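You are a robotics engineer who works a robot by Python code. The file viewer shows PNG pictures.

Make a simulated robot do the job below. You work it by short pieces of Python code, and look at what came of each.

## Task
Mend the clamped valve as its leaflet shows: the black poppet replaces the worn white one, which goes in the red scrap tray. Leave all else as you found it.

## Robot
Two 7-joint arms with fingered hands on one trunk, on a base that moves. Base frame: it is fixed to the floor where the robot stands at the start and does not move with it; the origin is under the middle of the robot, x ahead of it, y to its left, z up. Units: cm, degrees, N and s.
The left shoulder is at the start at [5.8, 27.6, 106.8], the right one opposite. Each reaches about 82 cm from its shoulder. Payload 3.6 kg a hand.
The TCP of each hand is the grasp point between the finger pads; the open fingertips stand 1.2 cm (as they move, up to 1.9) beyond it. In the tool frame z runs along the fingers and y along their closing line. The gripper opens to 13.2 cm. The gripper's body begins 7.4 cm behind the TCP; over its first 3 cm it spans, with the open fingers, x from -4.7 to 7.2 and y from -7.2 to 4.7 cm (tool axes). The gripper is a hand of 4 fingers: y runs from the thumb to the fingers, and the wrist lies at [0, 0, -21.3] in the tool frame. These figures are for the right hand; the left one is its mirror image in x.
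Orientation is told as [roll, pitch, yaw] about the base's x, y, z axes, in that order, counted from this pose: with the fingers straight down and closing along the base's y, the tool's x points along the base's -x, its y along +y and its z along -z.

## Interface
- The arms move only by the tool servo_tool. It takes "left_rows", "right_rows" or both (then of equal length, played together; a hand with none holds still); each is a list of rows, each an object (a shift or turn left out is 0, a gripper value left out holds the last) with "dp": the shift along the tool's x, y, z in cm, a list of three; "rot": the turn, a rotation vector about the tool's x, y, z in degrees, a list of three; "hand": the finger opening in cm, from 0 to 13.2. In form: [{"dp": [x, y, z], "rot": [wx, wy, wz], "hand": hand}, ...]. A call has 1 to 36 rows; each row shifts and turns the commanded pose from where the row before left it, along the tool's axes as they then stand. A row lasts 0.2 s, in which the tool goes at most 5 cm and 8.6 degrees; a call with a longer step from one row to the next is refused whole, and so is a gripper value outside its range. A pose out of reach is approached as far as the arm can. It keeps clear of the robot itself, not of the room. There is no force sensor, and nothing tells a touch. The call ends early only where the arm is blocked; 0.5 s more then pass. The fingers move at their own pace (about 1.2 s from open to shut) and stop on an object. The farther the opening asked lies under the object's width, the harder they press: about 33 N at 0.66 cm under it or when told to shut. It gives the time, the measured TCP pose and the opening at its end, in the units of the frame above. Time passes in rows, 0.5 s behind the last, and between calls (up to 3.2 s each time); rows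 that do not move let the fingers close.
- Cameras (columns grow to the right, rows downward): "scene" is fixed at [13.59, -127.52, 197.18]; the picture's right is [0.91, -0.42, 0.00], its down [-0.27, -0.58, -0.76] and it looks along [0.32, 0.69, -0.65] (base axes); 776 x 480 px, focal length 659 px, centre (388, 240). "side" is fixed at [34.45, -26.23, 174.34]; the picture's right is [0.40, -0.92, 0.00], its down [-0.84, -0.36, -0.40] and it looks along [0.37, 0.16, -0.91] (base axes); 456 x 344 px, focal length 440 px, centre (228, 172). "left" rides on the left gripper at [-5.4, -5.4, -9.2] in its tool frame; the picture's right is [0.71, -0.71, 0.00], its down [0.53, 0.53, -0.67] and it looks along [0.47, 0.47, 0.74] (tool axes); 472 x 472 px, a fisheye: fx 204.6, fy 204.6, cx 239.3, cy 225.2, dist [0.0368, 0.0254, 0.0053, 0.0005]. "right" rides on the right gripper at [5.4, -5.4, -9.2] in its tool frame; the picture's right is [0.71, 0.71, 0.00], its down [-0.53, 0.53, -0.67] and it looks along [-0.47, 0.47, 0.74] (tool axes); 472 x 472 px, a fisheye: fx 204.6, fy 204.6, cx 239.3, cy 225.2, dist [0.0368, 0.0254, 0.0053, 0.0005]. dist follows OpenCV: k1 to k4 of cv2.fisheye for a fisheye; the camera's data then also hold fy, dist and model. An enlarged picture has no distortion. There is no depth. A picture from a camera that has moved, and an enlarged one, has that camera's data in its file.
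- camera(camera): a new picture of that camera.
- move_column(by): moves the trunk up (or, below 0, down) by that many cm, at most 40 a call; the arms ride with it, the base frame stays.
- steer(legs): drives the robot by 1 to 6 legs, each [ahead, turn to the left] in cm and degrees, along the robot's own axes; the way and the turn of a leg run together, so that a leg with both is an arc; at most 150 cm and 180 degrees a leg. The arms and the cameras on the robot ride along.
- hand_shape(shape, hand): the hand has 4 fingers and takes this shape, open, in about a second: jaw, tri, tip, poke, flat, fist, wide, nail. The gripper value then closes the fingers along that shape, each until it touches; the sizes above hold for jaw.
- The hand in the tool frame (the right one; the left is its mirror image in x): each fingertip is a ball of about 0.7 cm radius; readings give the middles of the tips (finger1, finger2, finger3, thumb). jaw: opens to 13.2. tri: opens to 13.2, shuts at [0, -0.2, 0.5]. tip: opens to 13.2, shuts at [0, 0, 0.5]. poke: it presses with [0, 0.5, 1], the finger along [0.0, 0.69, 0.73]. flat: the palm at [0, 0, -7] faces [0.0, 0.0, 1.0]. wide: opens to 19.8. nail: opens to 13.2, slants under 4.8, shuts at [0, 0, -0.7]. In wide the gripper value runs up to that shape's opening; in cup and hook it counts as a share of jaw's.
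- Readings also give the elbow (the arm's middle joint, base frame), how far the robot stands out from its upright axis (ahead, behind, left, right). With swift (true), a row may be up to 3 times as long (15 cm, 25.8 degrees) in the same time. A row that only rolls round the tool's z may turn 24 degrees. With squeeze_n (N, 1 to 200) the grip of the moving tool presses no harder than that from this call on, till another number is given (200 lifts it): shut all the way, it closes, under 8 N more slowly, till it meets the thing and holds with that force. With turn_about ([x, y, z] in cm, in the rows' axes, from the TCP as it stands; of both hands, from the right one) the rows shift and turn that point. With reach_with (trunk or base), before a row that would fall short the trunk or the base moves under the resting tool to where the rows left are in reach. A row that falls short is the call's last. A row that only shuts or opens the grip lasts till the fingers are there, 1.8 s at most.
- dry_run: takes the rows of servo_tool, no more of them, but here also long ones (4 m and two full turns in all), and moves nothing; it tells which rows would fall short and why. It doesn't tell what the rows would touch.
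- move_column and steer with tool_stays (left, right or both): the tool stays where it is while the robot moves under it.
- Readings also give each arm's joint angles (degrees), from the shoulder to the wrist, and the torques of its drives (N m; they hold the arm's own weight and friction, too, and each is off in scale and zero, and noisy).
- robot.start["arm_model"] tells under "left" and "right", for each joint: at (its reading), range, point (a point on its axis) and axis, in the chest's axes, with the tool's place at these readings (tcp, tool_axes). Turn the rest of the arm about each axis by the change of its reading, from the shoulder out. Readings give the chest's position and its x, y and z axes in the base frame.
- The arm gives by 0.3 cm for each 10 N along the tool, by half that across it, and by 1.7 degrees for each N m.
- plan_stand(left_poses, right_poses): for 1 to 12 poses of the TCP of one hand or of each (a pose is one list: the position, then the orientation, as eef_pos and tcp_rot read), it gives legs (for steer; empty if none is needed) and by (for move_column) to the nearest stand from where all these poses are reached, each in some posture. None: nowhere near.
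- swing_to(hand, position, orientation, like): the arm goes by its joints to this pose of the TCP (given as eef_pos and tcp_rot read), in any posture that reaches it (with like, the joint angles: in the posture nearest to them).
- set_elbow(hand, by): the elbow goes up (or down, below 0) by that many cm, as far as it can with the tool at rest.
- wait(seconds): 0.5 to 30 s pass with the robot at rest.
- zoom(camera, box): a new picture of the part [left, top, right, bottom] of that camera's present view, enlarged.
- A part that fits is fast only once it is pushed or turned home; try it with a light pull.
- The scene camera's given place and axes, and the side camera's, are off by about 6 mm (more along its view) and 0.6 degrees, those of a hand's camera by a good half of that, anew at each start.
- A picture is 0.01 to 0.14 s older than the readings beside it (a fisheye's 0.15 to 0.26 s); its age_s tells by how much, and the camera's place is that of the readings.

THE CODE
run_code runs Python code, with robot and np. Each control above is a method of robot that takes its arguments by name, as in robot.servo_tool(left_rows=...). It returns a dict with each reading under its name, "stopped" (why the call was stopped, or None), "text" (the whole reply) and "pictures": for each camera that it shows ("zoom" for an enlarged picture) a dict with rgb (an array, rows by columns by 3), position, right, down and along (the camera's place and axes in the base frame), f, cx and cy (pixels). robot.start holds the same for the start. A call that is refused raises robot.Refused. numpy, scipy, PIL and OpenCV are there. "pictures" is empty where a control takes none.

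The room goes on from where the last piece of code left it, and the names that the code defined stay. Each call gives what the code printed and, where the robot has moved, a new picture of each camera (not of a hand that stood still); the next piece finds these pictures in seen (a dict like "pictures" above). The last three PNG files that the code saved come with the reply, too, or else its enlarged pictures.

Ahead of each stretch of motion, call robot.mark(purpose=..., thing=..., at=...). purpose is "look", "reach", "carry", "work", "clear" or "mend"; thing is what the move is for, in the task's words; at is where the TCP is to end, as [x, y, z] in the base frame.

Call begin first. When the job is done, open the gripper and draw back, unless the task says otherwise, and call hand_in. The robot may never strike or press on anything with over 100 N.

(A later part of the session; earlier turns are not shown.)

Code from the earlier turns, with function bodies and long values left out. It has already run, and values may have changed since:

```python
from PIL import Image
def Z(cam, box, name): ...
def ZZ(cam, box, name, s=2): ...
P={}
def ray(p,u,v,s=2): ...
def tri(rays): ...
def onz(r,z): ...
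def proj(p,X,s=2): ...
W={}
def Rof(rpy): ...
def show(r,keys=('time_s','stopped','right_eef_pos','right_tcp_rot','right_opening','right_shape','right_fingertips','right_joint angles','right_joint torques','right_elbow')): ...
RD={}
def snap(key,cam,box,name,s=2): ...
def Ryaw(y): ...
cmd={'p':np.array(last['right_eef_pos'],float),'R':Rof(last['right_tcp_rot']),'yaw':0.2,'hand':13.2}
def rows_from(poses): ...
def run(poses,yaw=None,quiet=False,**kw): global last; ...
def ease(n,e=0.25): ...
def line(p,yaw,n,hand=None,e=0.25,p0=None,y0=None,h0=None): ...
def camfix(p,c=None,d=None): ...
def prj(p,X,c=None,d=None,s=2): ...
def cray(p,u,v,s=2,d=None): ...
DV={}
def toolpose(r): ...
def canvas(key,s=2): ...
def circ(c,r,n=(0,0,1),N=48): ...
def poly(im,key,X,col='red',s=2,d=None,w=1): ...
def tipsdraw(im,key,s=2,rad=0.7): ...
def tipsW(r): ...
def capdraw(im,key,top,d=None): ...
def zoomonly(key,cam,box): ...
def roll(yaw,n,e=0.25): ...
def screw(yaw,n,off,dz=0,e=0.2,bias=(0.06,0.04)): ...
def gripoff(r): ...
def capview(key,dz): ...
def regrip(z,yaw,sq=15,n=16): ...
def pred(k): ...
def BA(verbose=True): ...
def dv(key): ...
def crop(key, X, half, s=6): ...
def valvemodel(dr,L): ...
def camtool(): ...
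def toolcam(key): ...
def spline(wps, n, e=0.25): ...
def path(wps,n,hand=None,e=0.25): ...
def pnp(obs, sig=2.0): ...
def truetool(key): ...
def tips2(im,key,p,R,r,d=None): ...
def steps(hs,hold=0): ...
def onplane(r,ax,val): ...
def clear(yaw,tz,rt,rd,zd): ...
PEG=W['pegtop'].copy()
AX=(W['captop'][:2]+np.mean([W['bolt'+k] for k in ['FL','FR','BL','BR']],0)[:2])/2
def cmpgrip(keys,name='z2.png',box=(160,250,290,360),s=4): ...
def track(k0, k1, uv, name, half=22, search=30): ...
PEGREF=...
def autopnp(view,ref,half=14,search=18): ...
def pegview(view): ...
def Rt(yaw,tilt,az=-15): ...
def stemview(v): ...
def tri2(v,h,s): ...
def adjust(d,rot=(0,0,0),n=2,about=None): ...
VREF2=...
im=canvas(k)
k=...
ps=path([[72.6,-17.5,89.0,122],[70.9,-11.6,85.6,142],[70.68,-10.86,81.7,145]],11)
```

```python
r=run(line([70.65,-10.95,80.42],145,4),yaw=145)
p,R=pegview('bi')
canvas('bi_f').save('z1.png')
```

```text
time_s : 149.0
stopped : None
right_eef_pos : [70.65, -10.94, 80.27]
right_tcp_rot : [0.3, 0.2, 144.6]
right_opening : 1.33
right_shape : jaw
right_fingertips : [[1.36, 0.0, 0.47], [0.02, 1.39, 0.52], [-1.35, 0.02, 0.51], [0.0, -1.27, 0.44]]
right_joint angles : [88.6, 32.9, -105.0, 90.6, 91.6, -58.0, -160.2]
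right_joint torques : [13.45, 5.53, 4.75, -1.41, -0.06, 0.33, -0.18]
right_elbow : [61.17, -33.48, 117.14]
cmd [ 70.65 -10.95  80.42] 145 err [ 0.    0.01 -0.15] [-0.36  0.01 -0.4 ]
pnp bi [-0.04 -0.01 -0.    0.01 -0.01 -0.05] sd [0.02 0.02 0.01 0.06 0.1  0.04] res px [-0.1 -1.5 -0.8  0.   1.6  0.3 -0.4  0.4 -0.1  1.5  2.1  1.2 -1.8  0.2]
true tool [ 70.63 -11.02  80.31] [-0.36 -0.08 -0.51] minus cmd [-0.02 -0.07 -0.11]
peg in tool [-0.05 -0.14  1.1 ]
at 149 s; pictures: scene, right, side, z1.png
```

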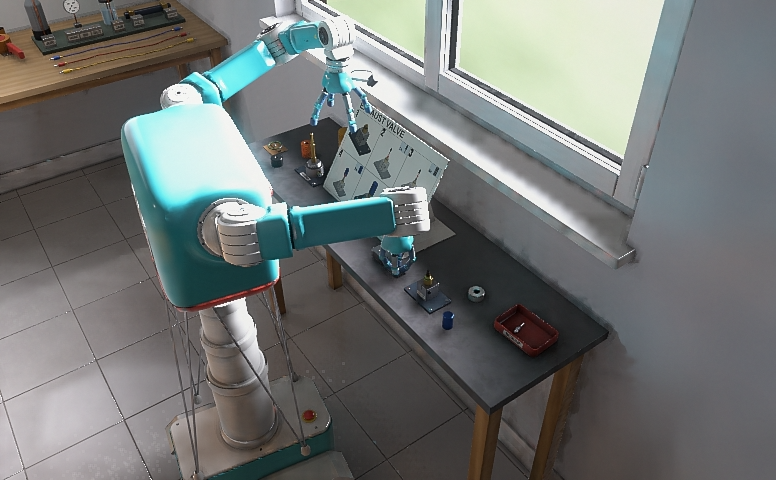

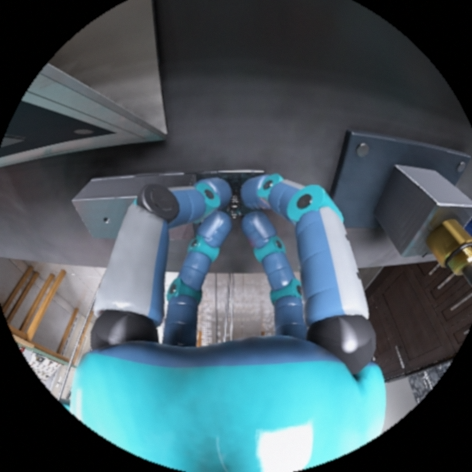

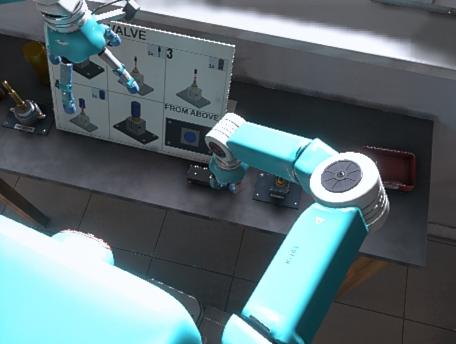

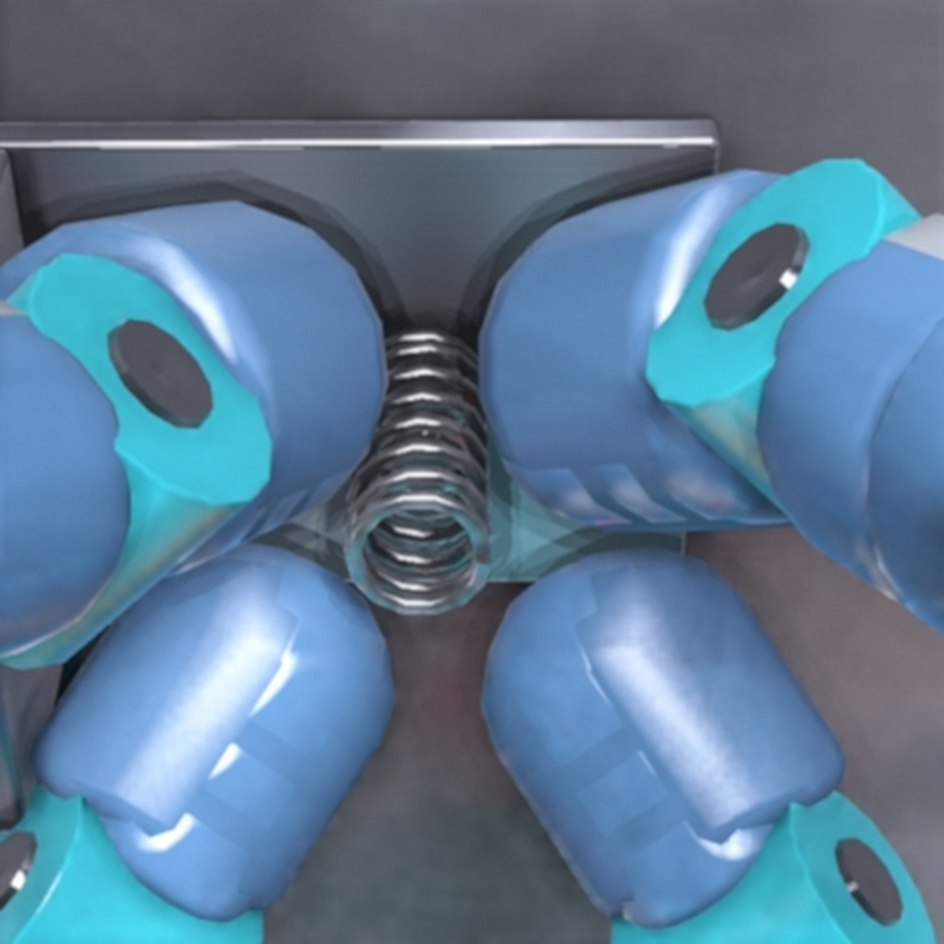

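```python
r=run(line([70.67,-10.86,80.42],145,1),yaw=145)
p,R=pegview('bj')
canvas('bj_f').save('z1.png')
canvas('aq_f').save('z2.png')
```

```text
time_s : 149.6
stopped : None
right_eef_pos : [70.65, -10.9, 80.26]
right_tcp_rot : [0.3, 0.2, 144.7]
right_opening : 1.33
right_shape : jaw
right_fingertips : [[1.36, 0.0, 0.47], [0.02, 1.39, 0.52], [-1.35, 0.02, 0.51], [0.0, -1.27, 0.44]]
right_joint angles : [88.5, 32.8, -104.9, 90.4, 91.7, -58.1, -160.3]
right_joint torques : [14.09, 4.91, 5.03, -1.18, -0.1, 0.7, -0.12]
right_elbow : [60.99, -33.21, 117.03]
cmd [ 70.67 -10.86  80.42] 145 err [-0.02 -0.04 -0.16] [-0.36  0.01 -0.3 ]
drop hpBR 0.67384624
pnp bj [-0.03 -0.01 -0.06  0.01 -0.01 -0.09] sd [0.02 0.03 0.01 0.07 0.11 0.05] res px [-0.9 -0.   1.5 -0.7 -0.4  0.   0.7  1.   1.3  1.  -1.7 -0.8]
true tool [ 70.63 -10.97  80.23] [-0.36 -0.05 -0.49] minus cmd [-0.04 -0.11 -0.19]
peg in tool [-0.02 -0.1   1.02]
at 150 s; pictures: scene, side, z1.png, z2.png
```

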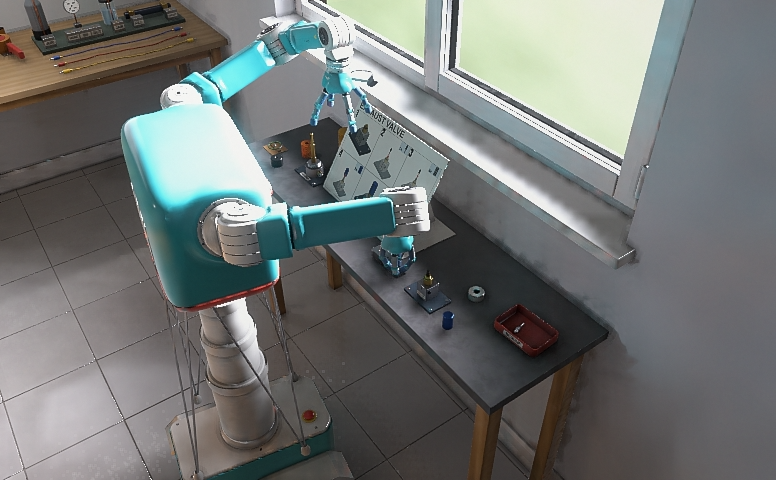

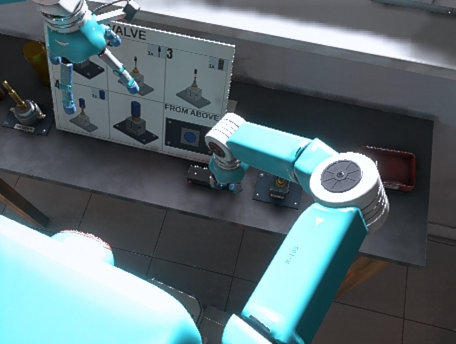

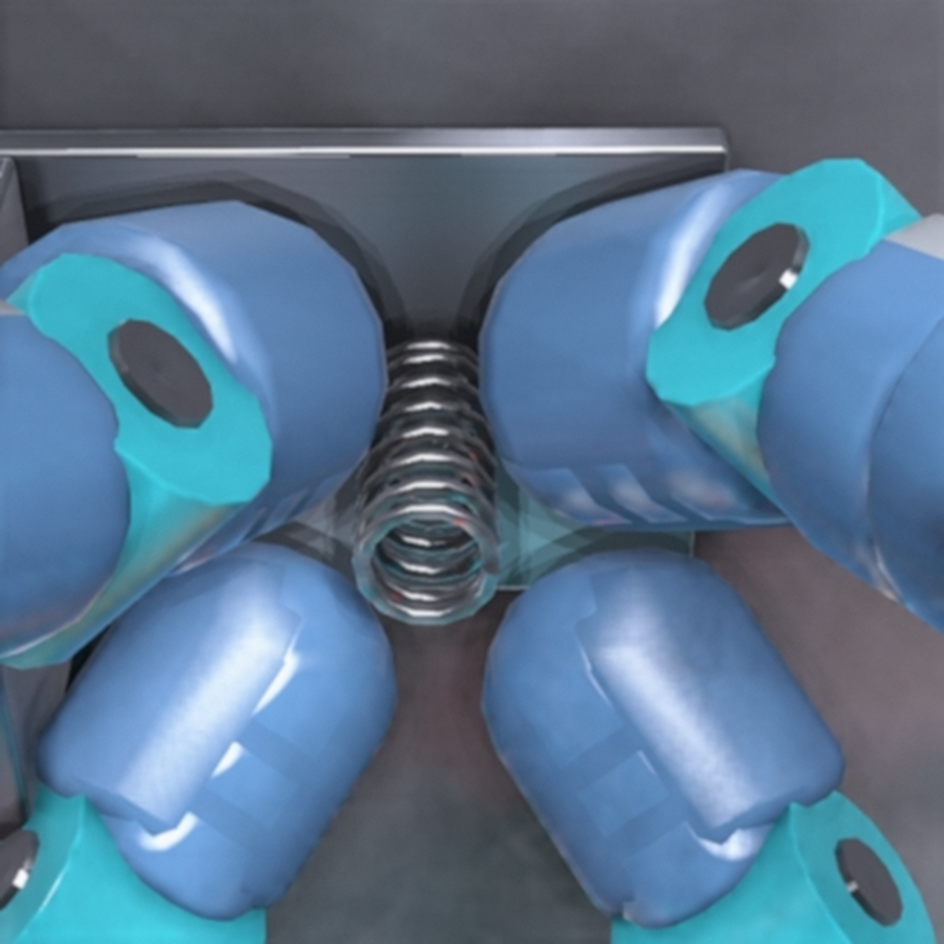

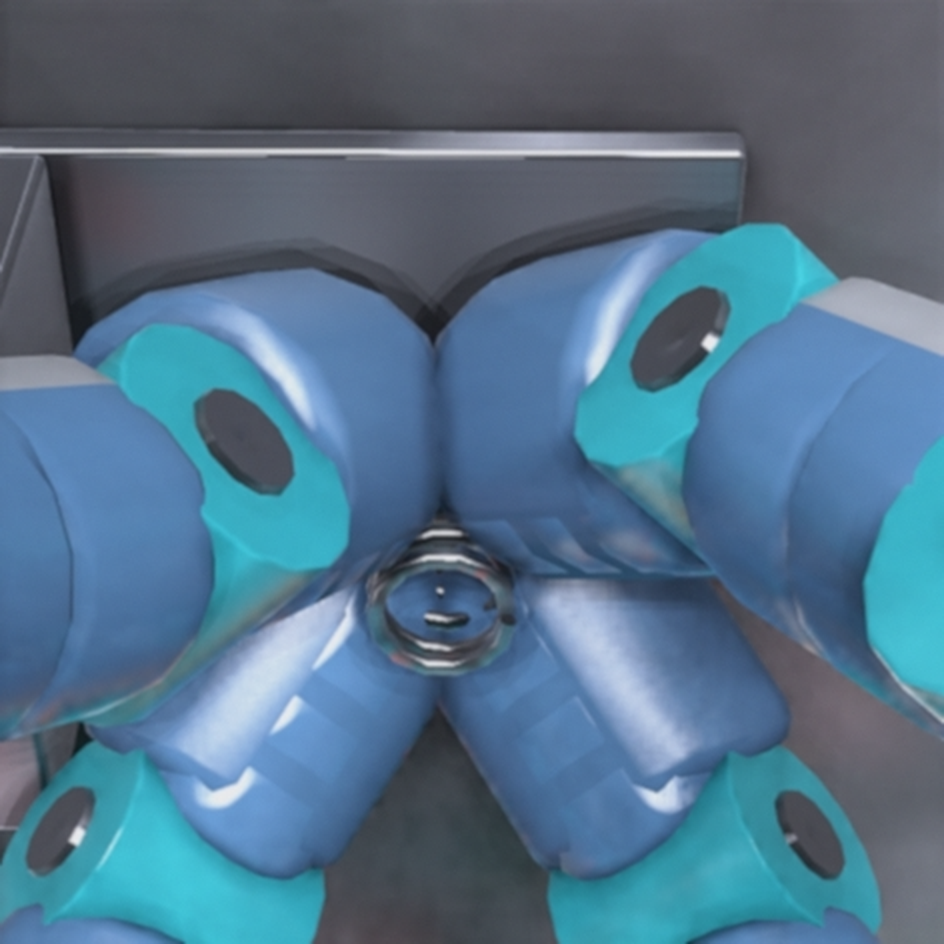

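```python
r=run([(cmd['p'].copy(),cmd['R'].copy(),0.0)],squeeze_n=5)
p,R=pegview('bk')
canvas('bk_f').save('z1.png')
```

```text
time_s : 150.5
stopped : None
right_eef_pos : [70.65, -10.88, 80.36]
right_tcp_rot : [0.2, 0.2, 144.6]
right_opening : 0.44
right_shape : jaw
right_fingertips : [[0.88, 0.01, 0.51], [-0.02, 0.96, 0.45], [-0.96, 0.08, 0.45], [0.01, -0.75, 0.5]]
right_joint angles : [88.6, 32.7, -104.9, 90.4, 91.7, -58.1, -160.2]
right_joint torques : [13.76, 5.14, 4.2, -1.17, -0.08, 0.13, -0.18]
right_elbow : [61.08, -33.33, 117.15]
cmd [ 70.67 -10.86  80.42] 145 err [-0.02 -0.02 -0.06] [-0.28 -0.05 -0.4 ]
pnp bk [ 0.03 -0.05 -0.02  0.04 -0.04 -0.08] sd [0.02 0.02 0.01 0.06 0.1  0.04] res px [ 0.7 -1.7 -0.6  0.8  0.3 -1.2 -0.1  1.   0.1  1.4  1.2  1.1 -1.5 -0. ]
true tool [ 70.68 -10.86  80.29] [-0.33 -0.09 -0.51] minus cmd [ 0.01 -0.   -0.13]
peg in tool [0.   0.03 1.08]
at 150 s; pictures: scene, right, side, z1.png
```

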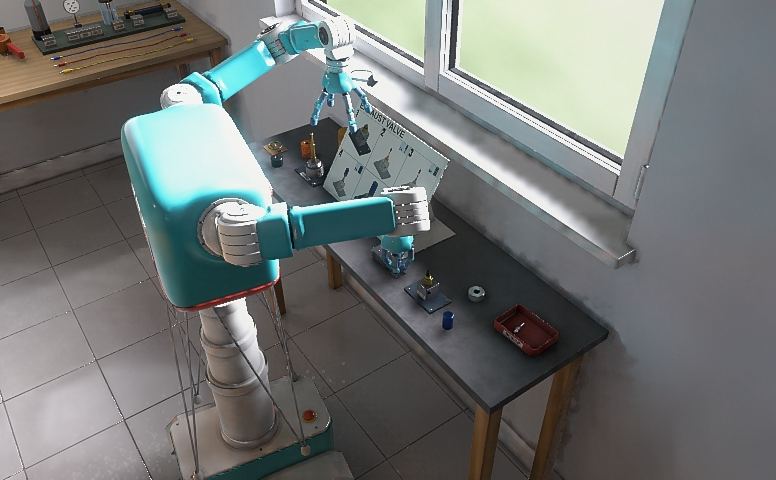

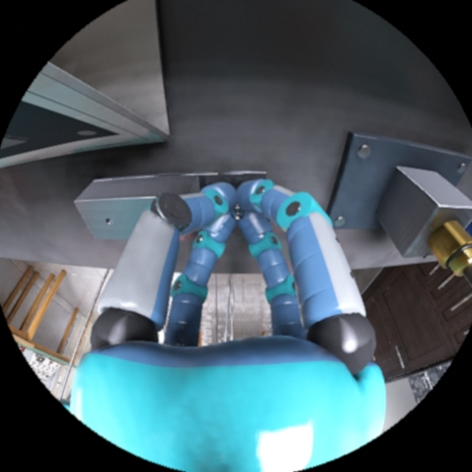

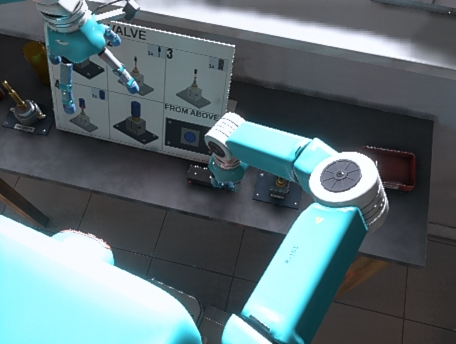

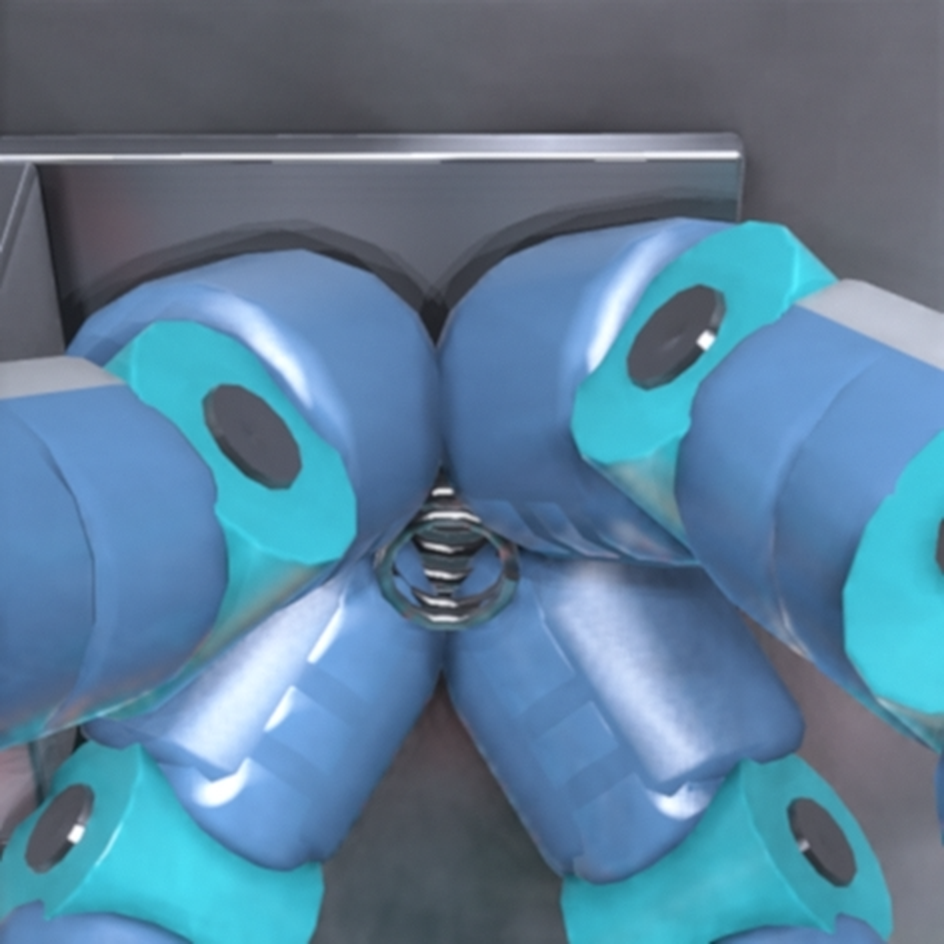

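```python
robot.mark(purpose='carry',thing='spring',at=[73.66,-22.24,88.55])
p0=cmd['p'].copy()
ps=[(p0+[0,0,dz],Ryaw(145),None) for dz in (0.3,0.9,1.7)]
sv=dict(cmd);cmd['p']=ps[-1][0].copy()
ps2=path([[70.8,-11.3,85.8,142],[72.3,-16.5,90.2,124],[73.6,-21.6,90.6,107],[73.74,-22.25,89.95,105]],13,e=0.3)
cmd.update(sv)
r=run(ps+ps2,yaw=105)
stemview('bl');p,R=autopnp('bl',VREF2[:4])
print('boss in tool',R.T@(np.r_[AX,87.29]-p))
cmpgrip(['bk_f','bl_f'],name='z3.png')
```

```text
time_s : 154.0
stopped : None
right_eef_pos : [73.7, -22.35, 89.9]
right_tcp_rot : [-0.1, 0.1, 104.8]
right_opening : 0.46
right_shape : jaw
right_fingertips : [[0.88, 0.01, 0.51], [-0.02, 0.96, 0.45], [-0.96, 0.08, 0.45], [0.01, -0.75, 0.5]]
right_joint angles : [94.7, 54.0, -103.2, 97.4, 100.4, -63.8, -137.0]
right_joint torques : [13.11, 6.36, 4.93, -2.03, -0.08, 0.17, -0.19]
right_elbow : [57.24, -42.59, 123.58]
cmd [ 73.74 -22.25  89.95] 105 err [-0.04 -0.1  -0.05] [-0.07 -0.12 -0.2 ]
pnp bl [ 0.03  0.09  0.1   0.14 -0.01  0.06] sd [0.04 0.04 0.05 0.1  0.1  0.1 ] res px [ 0.6  1.4 -1.4 -0.6 -2.1  2.9  1.6 -2.3]
true tool [ 73.62 -22.21  89.98] [ 0.1  -0.08 -0.12] minus cmd [-0.12  0.04  0.03]
boss in tool [ 0.04 -0.03  2.69]
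bl_f shift px(2x) -18 14 0.49556324
at 154 s; pictures: scene, right, side, z1.png, z2.png, z3.png
```

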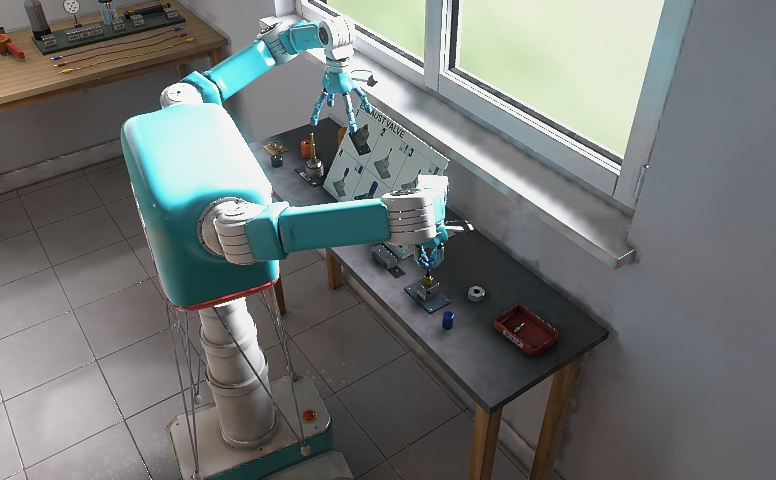

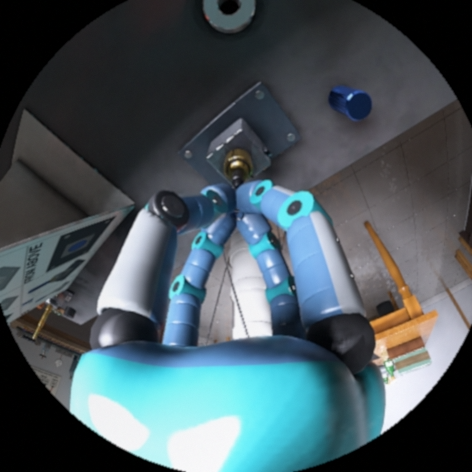

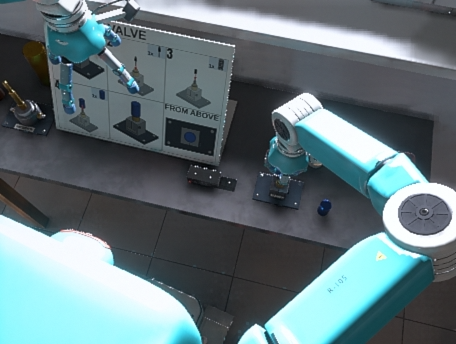

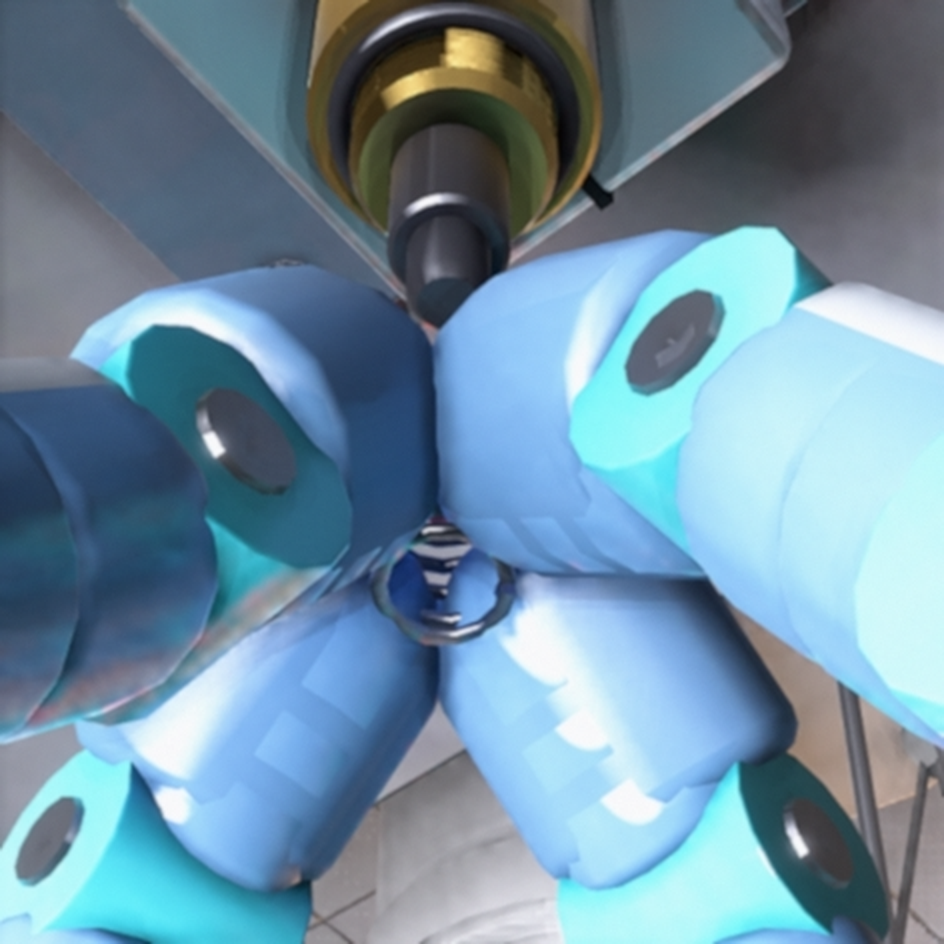

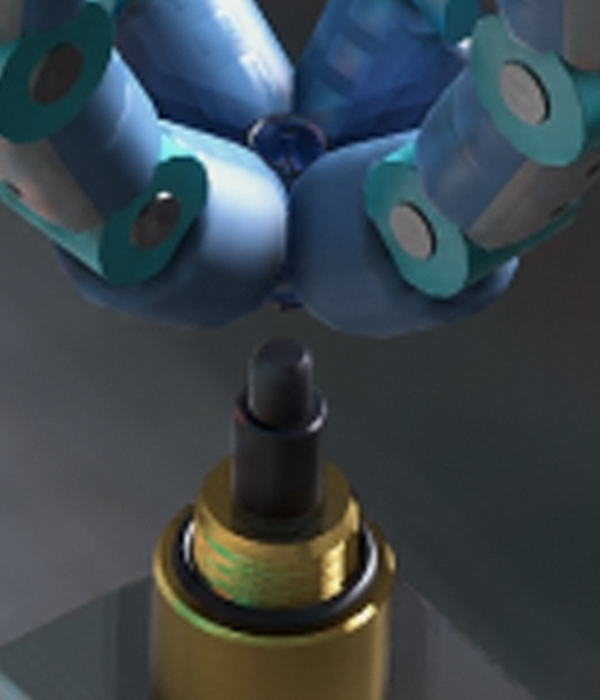

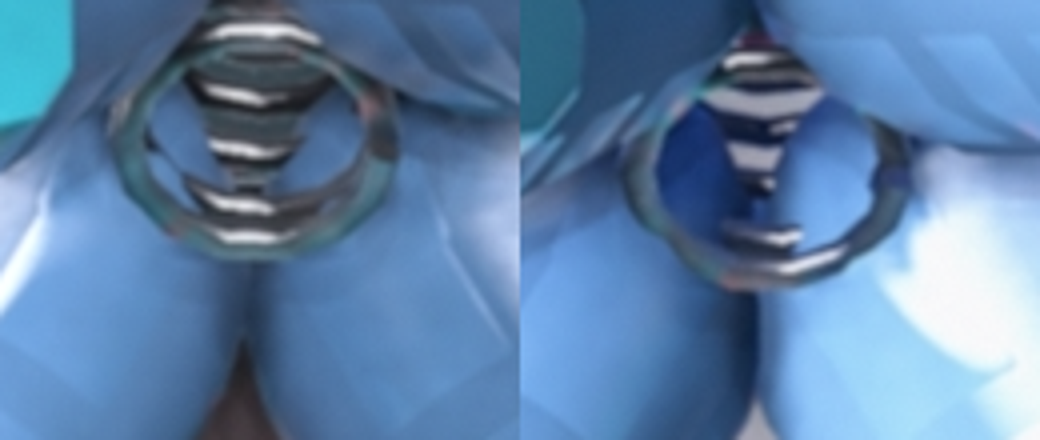

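```python
a=P['bl_s6']['rgb'][130:330,330:460].astype(float)
a=(255*(a/255)**0.6).astype(np.uint8)
Image.fromarray(a).resize((130*6,200*6),Image.BICUBIC).save('z1.png')
top,e=tri2('bl',(443,587),(787,345));print('spring top',top,e,R.T@(top-p))
bs,e=tri2('bl',(447,307),(781,552));print('boss top',bs,e,R.T@(bs-p))
im=canvas('bl_s6')
for z in (0,-1.7): poly(im,'bl_s6',circ(top+[0,0,z],0.4),'lime')
poly(im,'bl_s6',circ(bs,0.2),'red');poly(im,'bl_s6',circ(bs-[0,0,0.64],0.42),'red')
im.crop((660,260,920,660)).resize((780,1200),Image.BICUBIC).save('z2.png')
im=canvas('bl_f')
for z in (0,-0.4,-0.8,-1.7): poly(im,'bl_f',circ(top+[0,0,z],0.4),'lime')
poly(im,'bl_f',circ(bs,0.2),'red');poly(im,'bl_f',circ(bs-[0,0,0.64],0.42),'red')
im.crop((300,100,600,700)).resize((600,1200),Image.BICUBIC).save('z3.png')
```

```text
spring top [ 73.57 -22.24  89.91] 0.067 [0.01 0.05 0.07]
boss top [ 73.67 -22.24  87.29] 0.023 [ 0.04 -0.04  2.69]
at 154 s; pictures: z1.png, z2.png, z3.png
```

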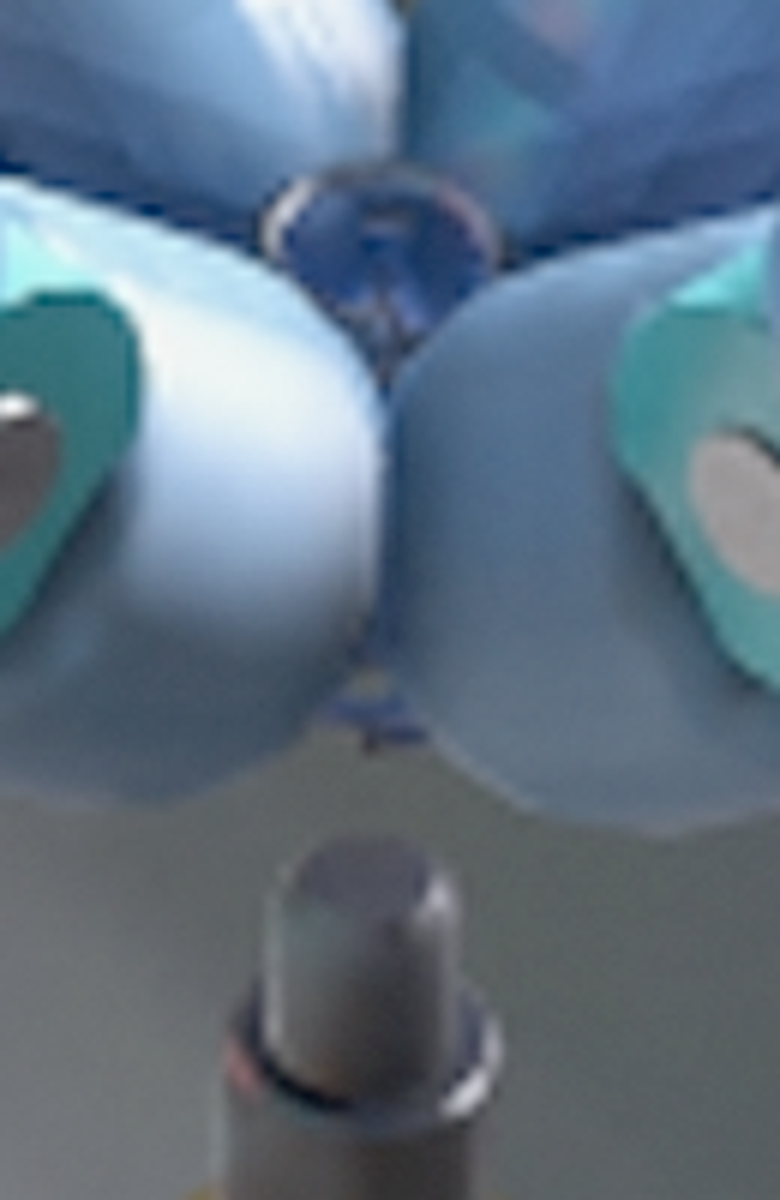

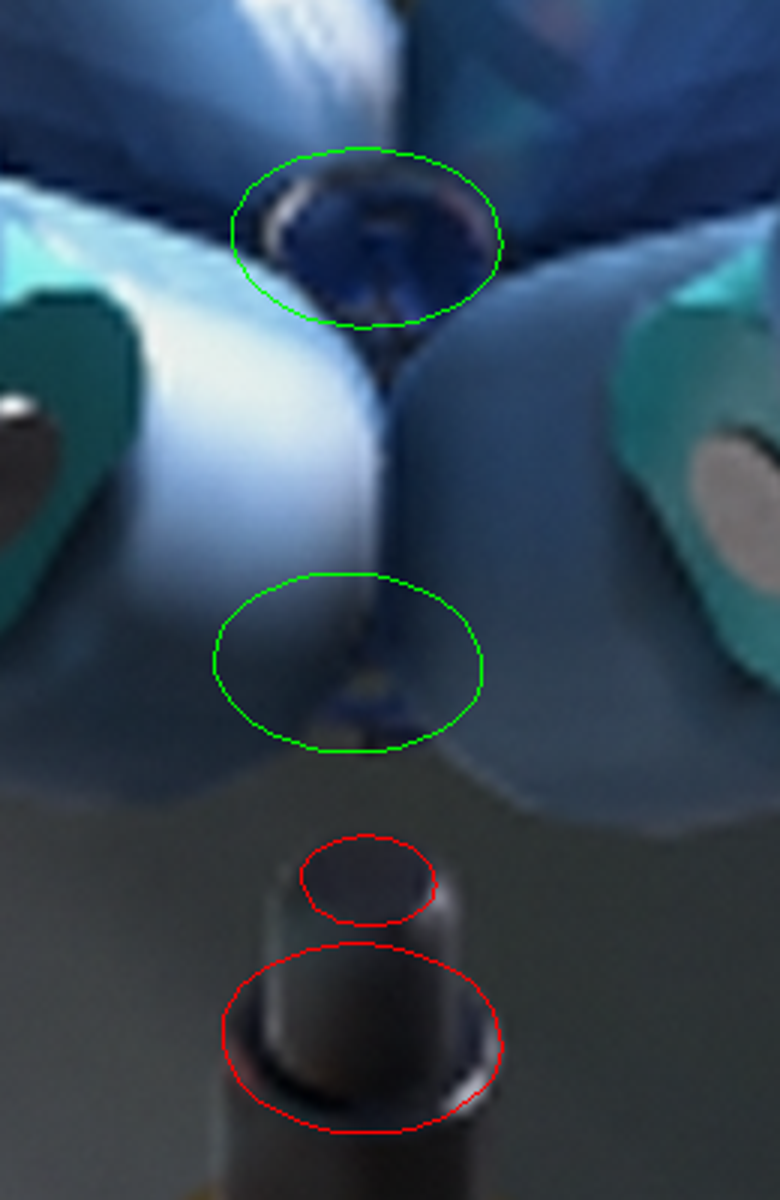

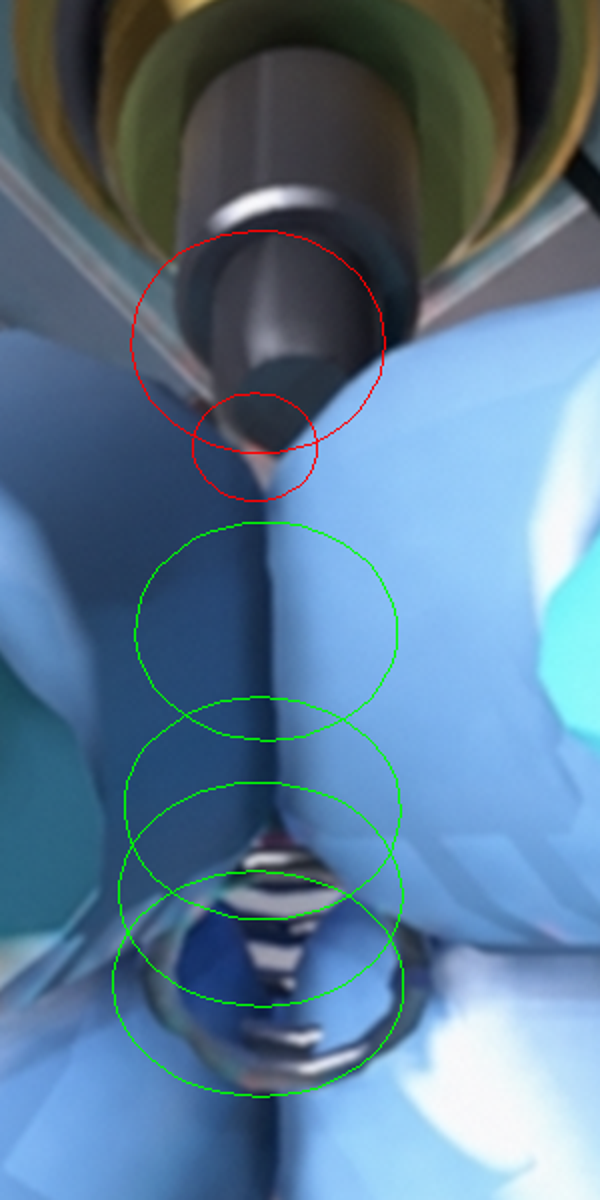

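```python
r=run(line([73.76,-22.26,89.25],105,3),yaw=105)
stemview('bm');p,R=autopnp('bm',VREF2[:4])
print('boss in tool',R.T@(np.r_[AX,87.29]-p))
cmpgrip(['bl_f','bm_f'],name='z3.png')
def scz(k,name='z2.png',box=(330,150,460,350),g=0.6):
    a=P[k]['rgb'][box[1]:box[3],box[0]:box[2]].astype(float)
    a=(255*(a/255)**g).astype(np.uint8)
    Image.fromarray(a).resize((a.shape[1]*6,a.shape[0]*6),Image.BICUBIC).save(name)
scz('bm_s6')
```

```text
time_s : 154.9
stopped : None
right_eef_pos : [73.69, -22.36, 89.0]
right_tcp_rot : [-0.1, 0.1, 104.8]
right_opening : 0.5
right_shape : jaw
right_fingertips : [[0.88, 0.01, 0.51], [-0.02, 0.96, 0.45], [-0.96, 0.08, 0.45], [0.01, -0.75, 0.5]]
right_joint angles : [93.8, 53.3, -103.3, 96.9, 99.6, -63.1, -136.8]
right_joint torques : [13.73, 5.65, 4.47, -2.08, -0.1, 0.17, -0.12]
right_elbow : [57.58, -42.76, 123.29]
cmd [ 73.76 -22.26  89.25] 105 err [-0.07 -0.1  -0.25] [-0.07 -0.12 -0.2 ]
pnp bm [-0.03  0.01  0.14  0.04  0.07  0.02] sd [0.04 0.04 0.05 0.1  0.1  0.1 ] res px [ 1.1  1.4  0.2 -1.  -2.4  2.2  1.2 -0.7]
true tool [ 73.66 -22.25  89.17] [-0.09 -0.08 -0.25] minus cmd [-0.1   0.01 -0.08]
boss in tool [-0.02 -0.    1.88]
bm_f shift px(2x) -2 2 0.9873114
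at 155 s; pictures: scene, right, side, z1.png, z3.png, z2.png
```

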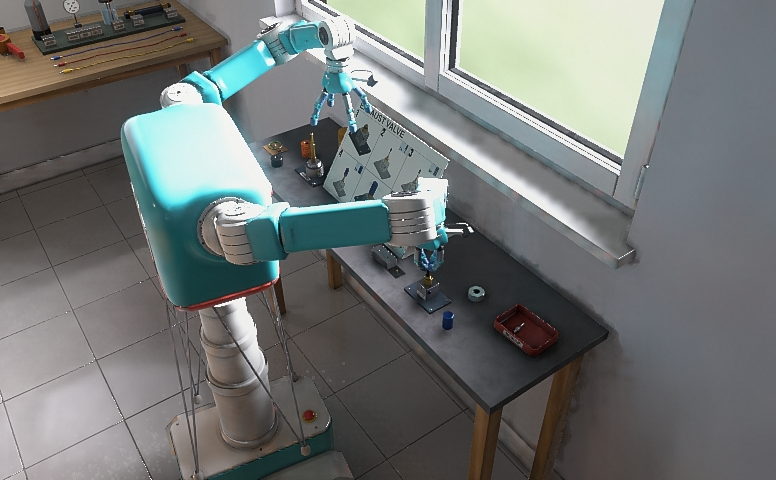

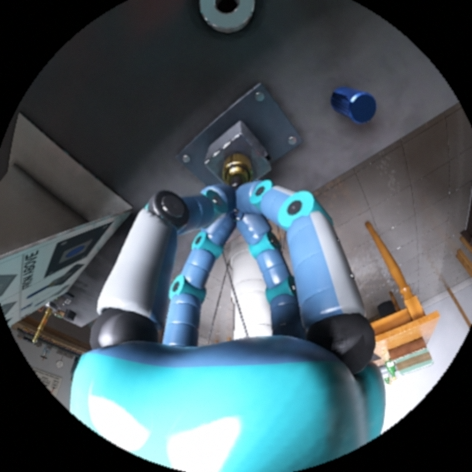

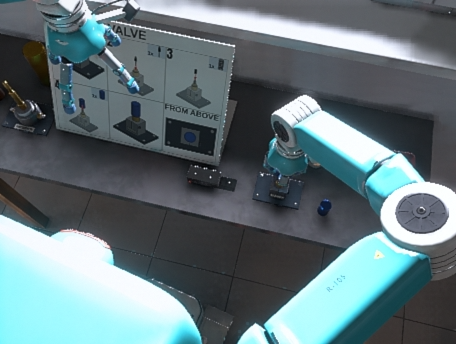

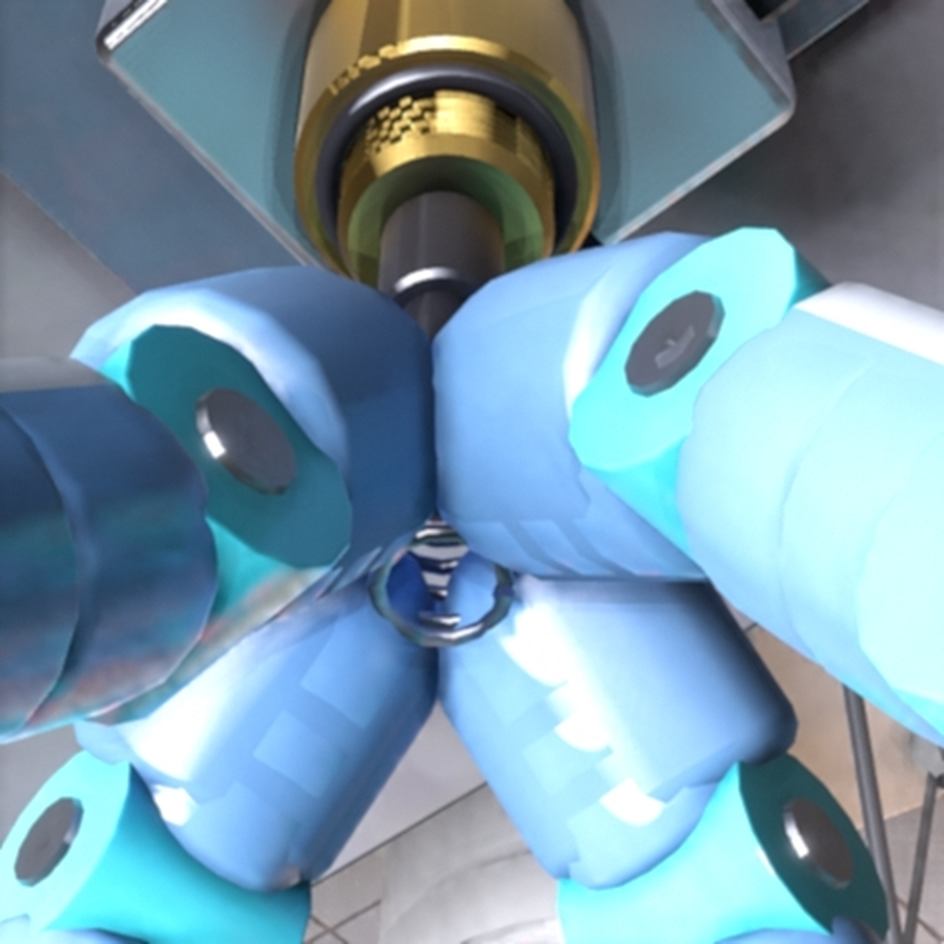

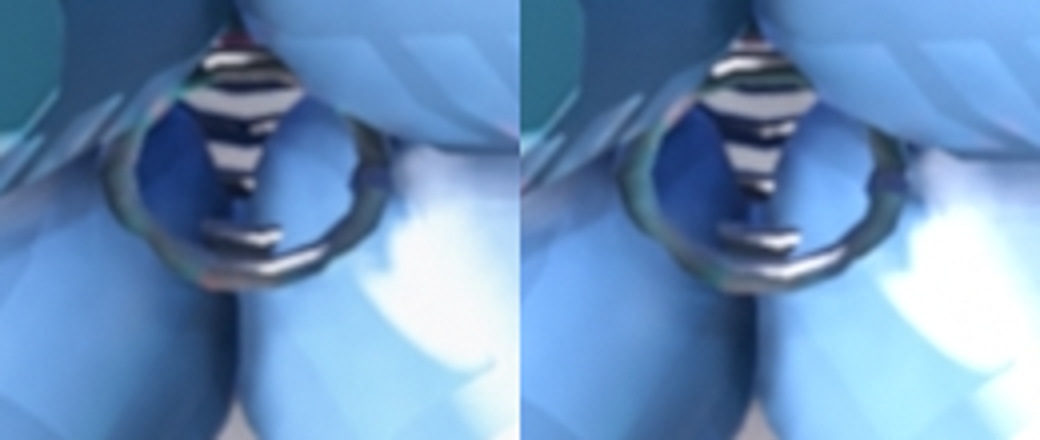

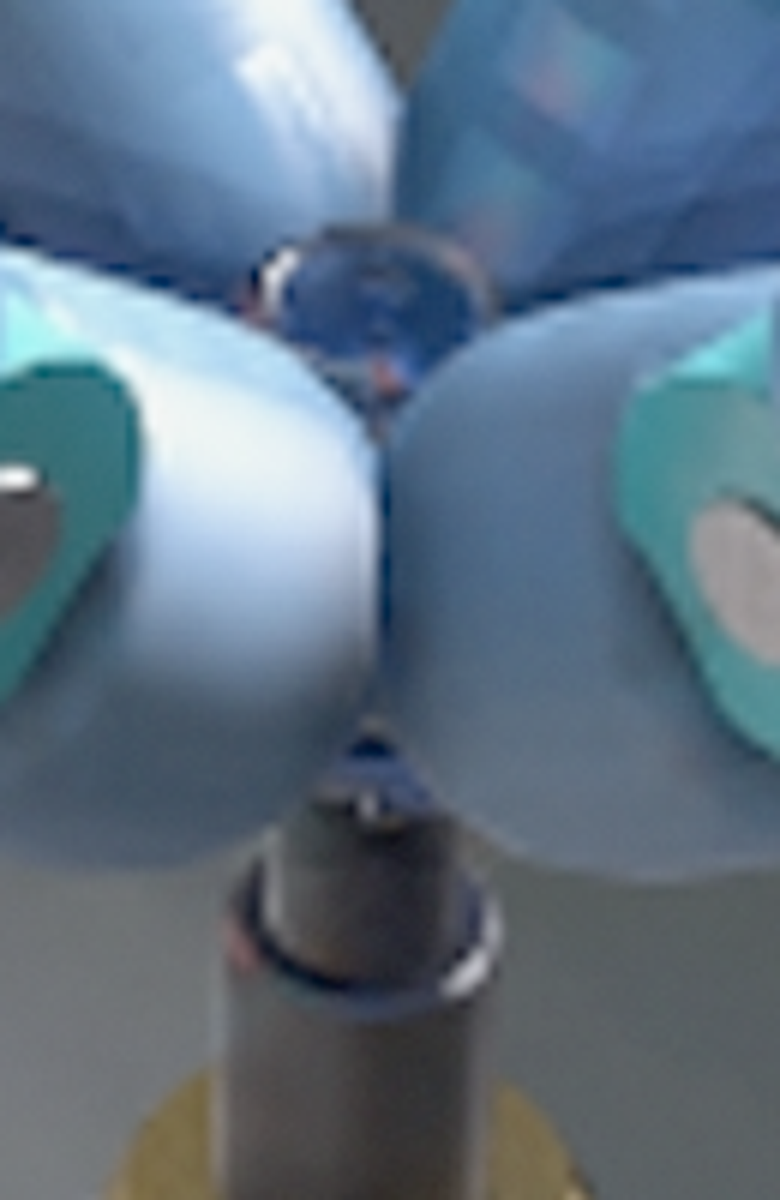

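```python
r=run(line([73.77,-22.25,88.56],105,4),yaw=105)
stemview('bn');p,R=autopnp('bn',VREF2[:4])
print('boss in tool',R.T@(np.r_[AX,87.29]-p))
cmpgrip(['bl_f','bm_f','bn_f'],name='z3.png')
scz('bn_s6')
```

```text
time_s : 156.0
stopped : None
right_eef_pos : [73.67, -22.31, 88.4]
right_tcp_rot : [-0.1, 0.1, 104.7]
right_opening : 0.46
right_shape : jaw
right_fingertips : [[0.88, 0.01, 0.51], [-0.02, 0.96, 0.45], [-0.96, 0.08, 0.45], [0.01, -0.75, 0.5]]
right_joint angles : [93.8, 53.0, -104.4, 96.6, 99.6, -62.0, -136.9]
right_joint torques : [13.8, 5.63, 4.5, -1.88, -0.02, 0.1, -0.21]
right_elbow : [57.66, -42.55, 123.02]
cmd [ 73.77 -22.25  88.56] 105 err [-0.1  -0.06 -0.16] [-0.07 -0.12 -0.3 ]
pnp bn [ 0.02  0.1  -0.02  0.1  -0.04  0.  ] sd [0.04 0.04 0.05 0.1  0.1  0.1 ] res px [-0.2  0.6 -0.5  1.1 -0.4  0.2 -0.2 -2. ]
true tool [ 73.69 -22.33  88.44] [-0.   -0.13 -0.26] minus cmd [-0.08 -0.08 -0.12]
boss in tool [-0.09  0.    1.15]
bm_f shift px(2x) -2 2 0.9873114
bn_f shift px(2x) 0 0 0.9809654
at 156 s; pictures: scene, right, side, z1.png, z3.png, z2.png
```

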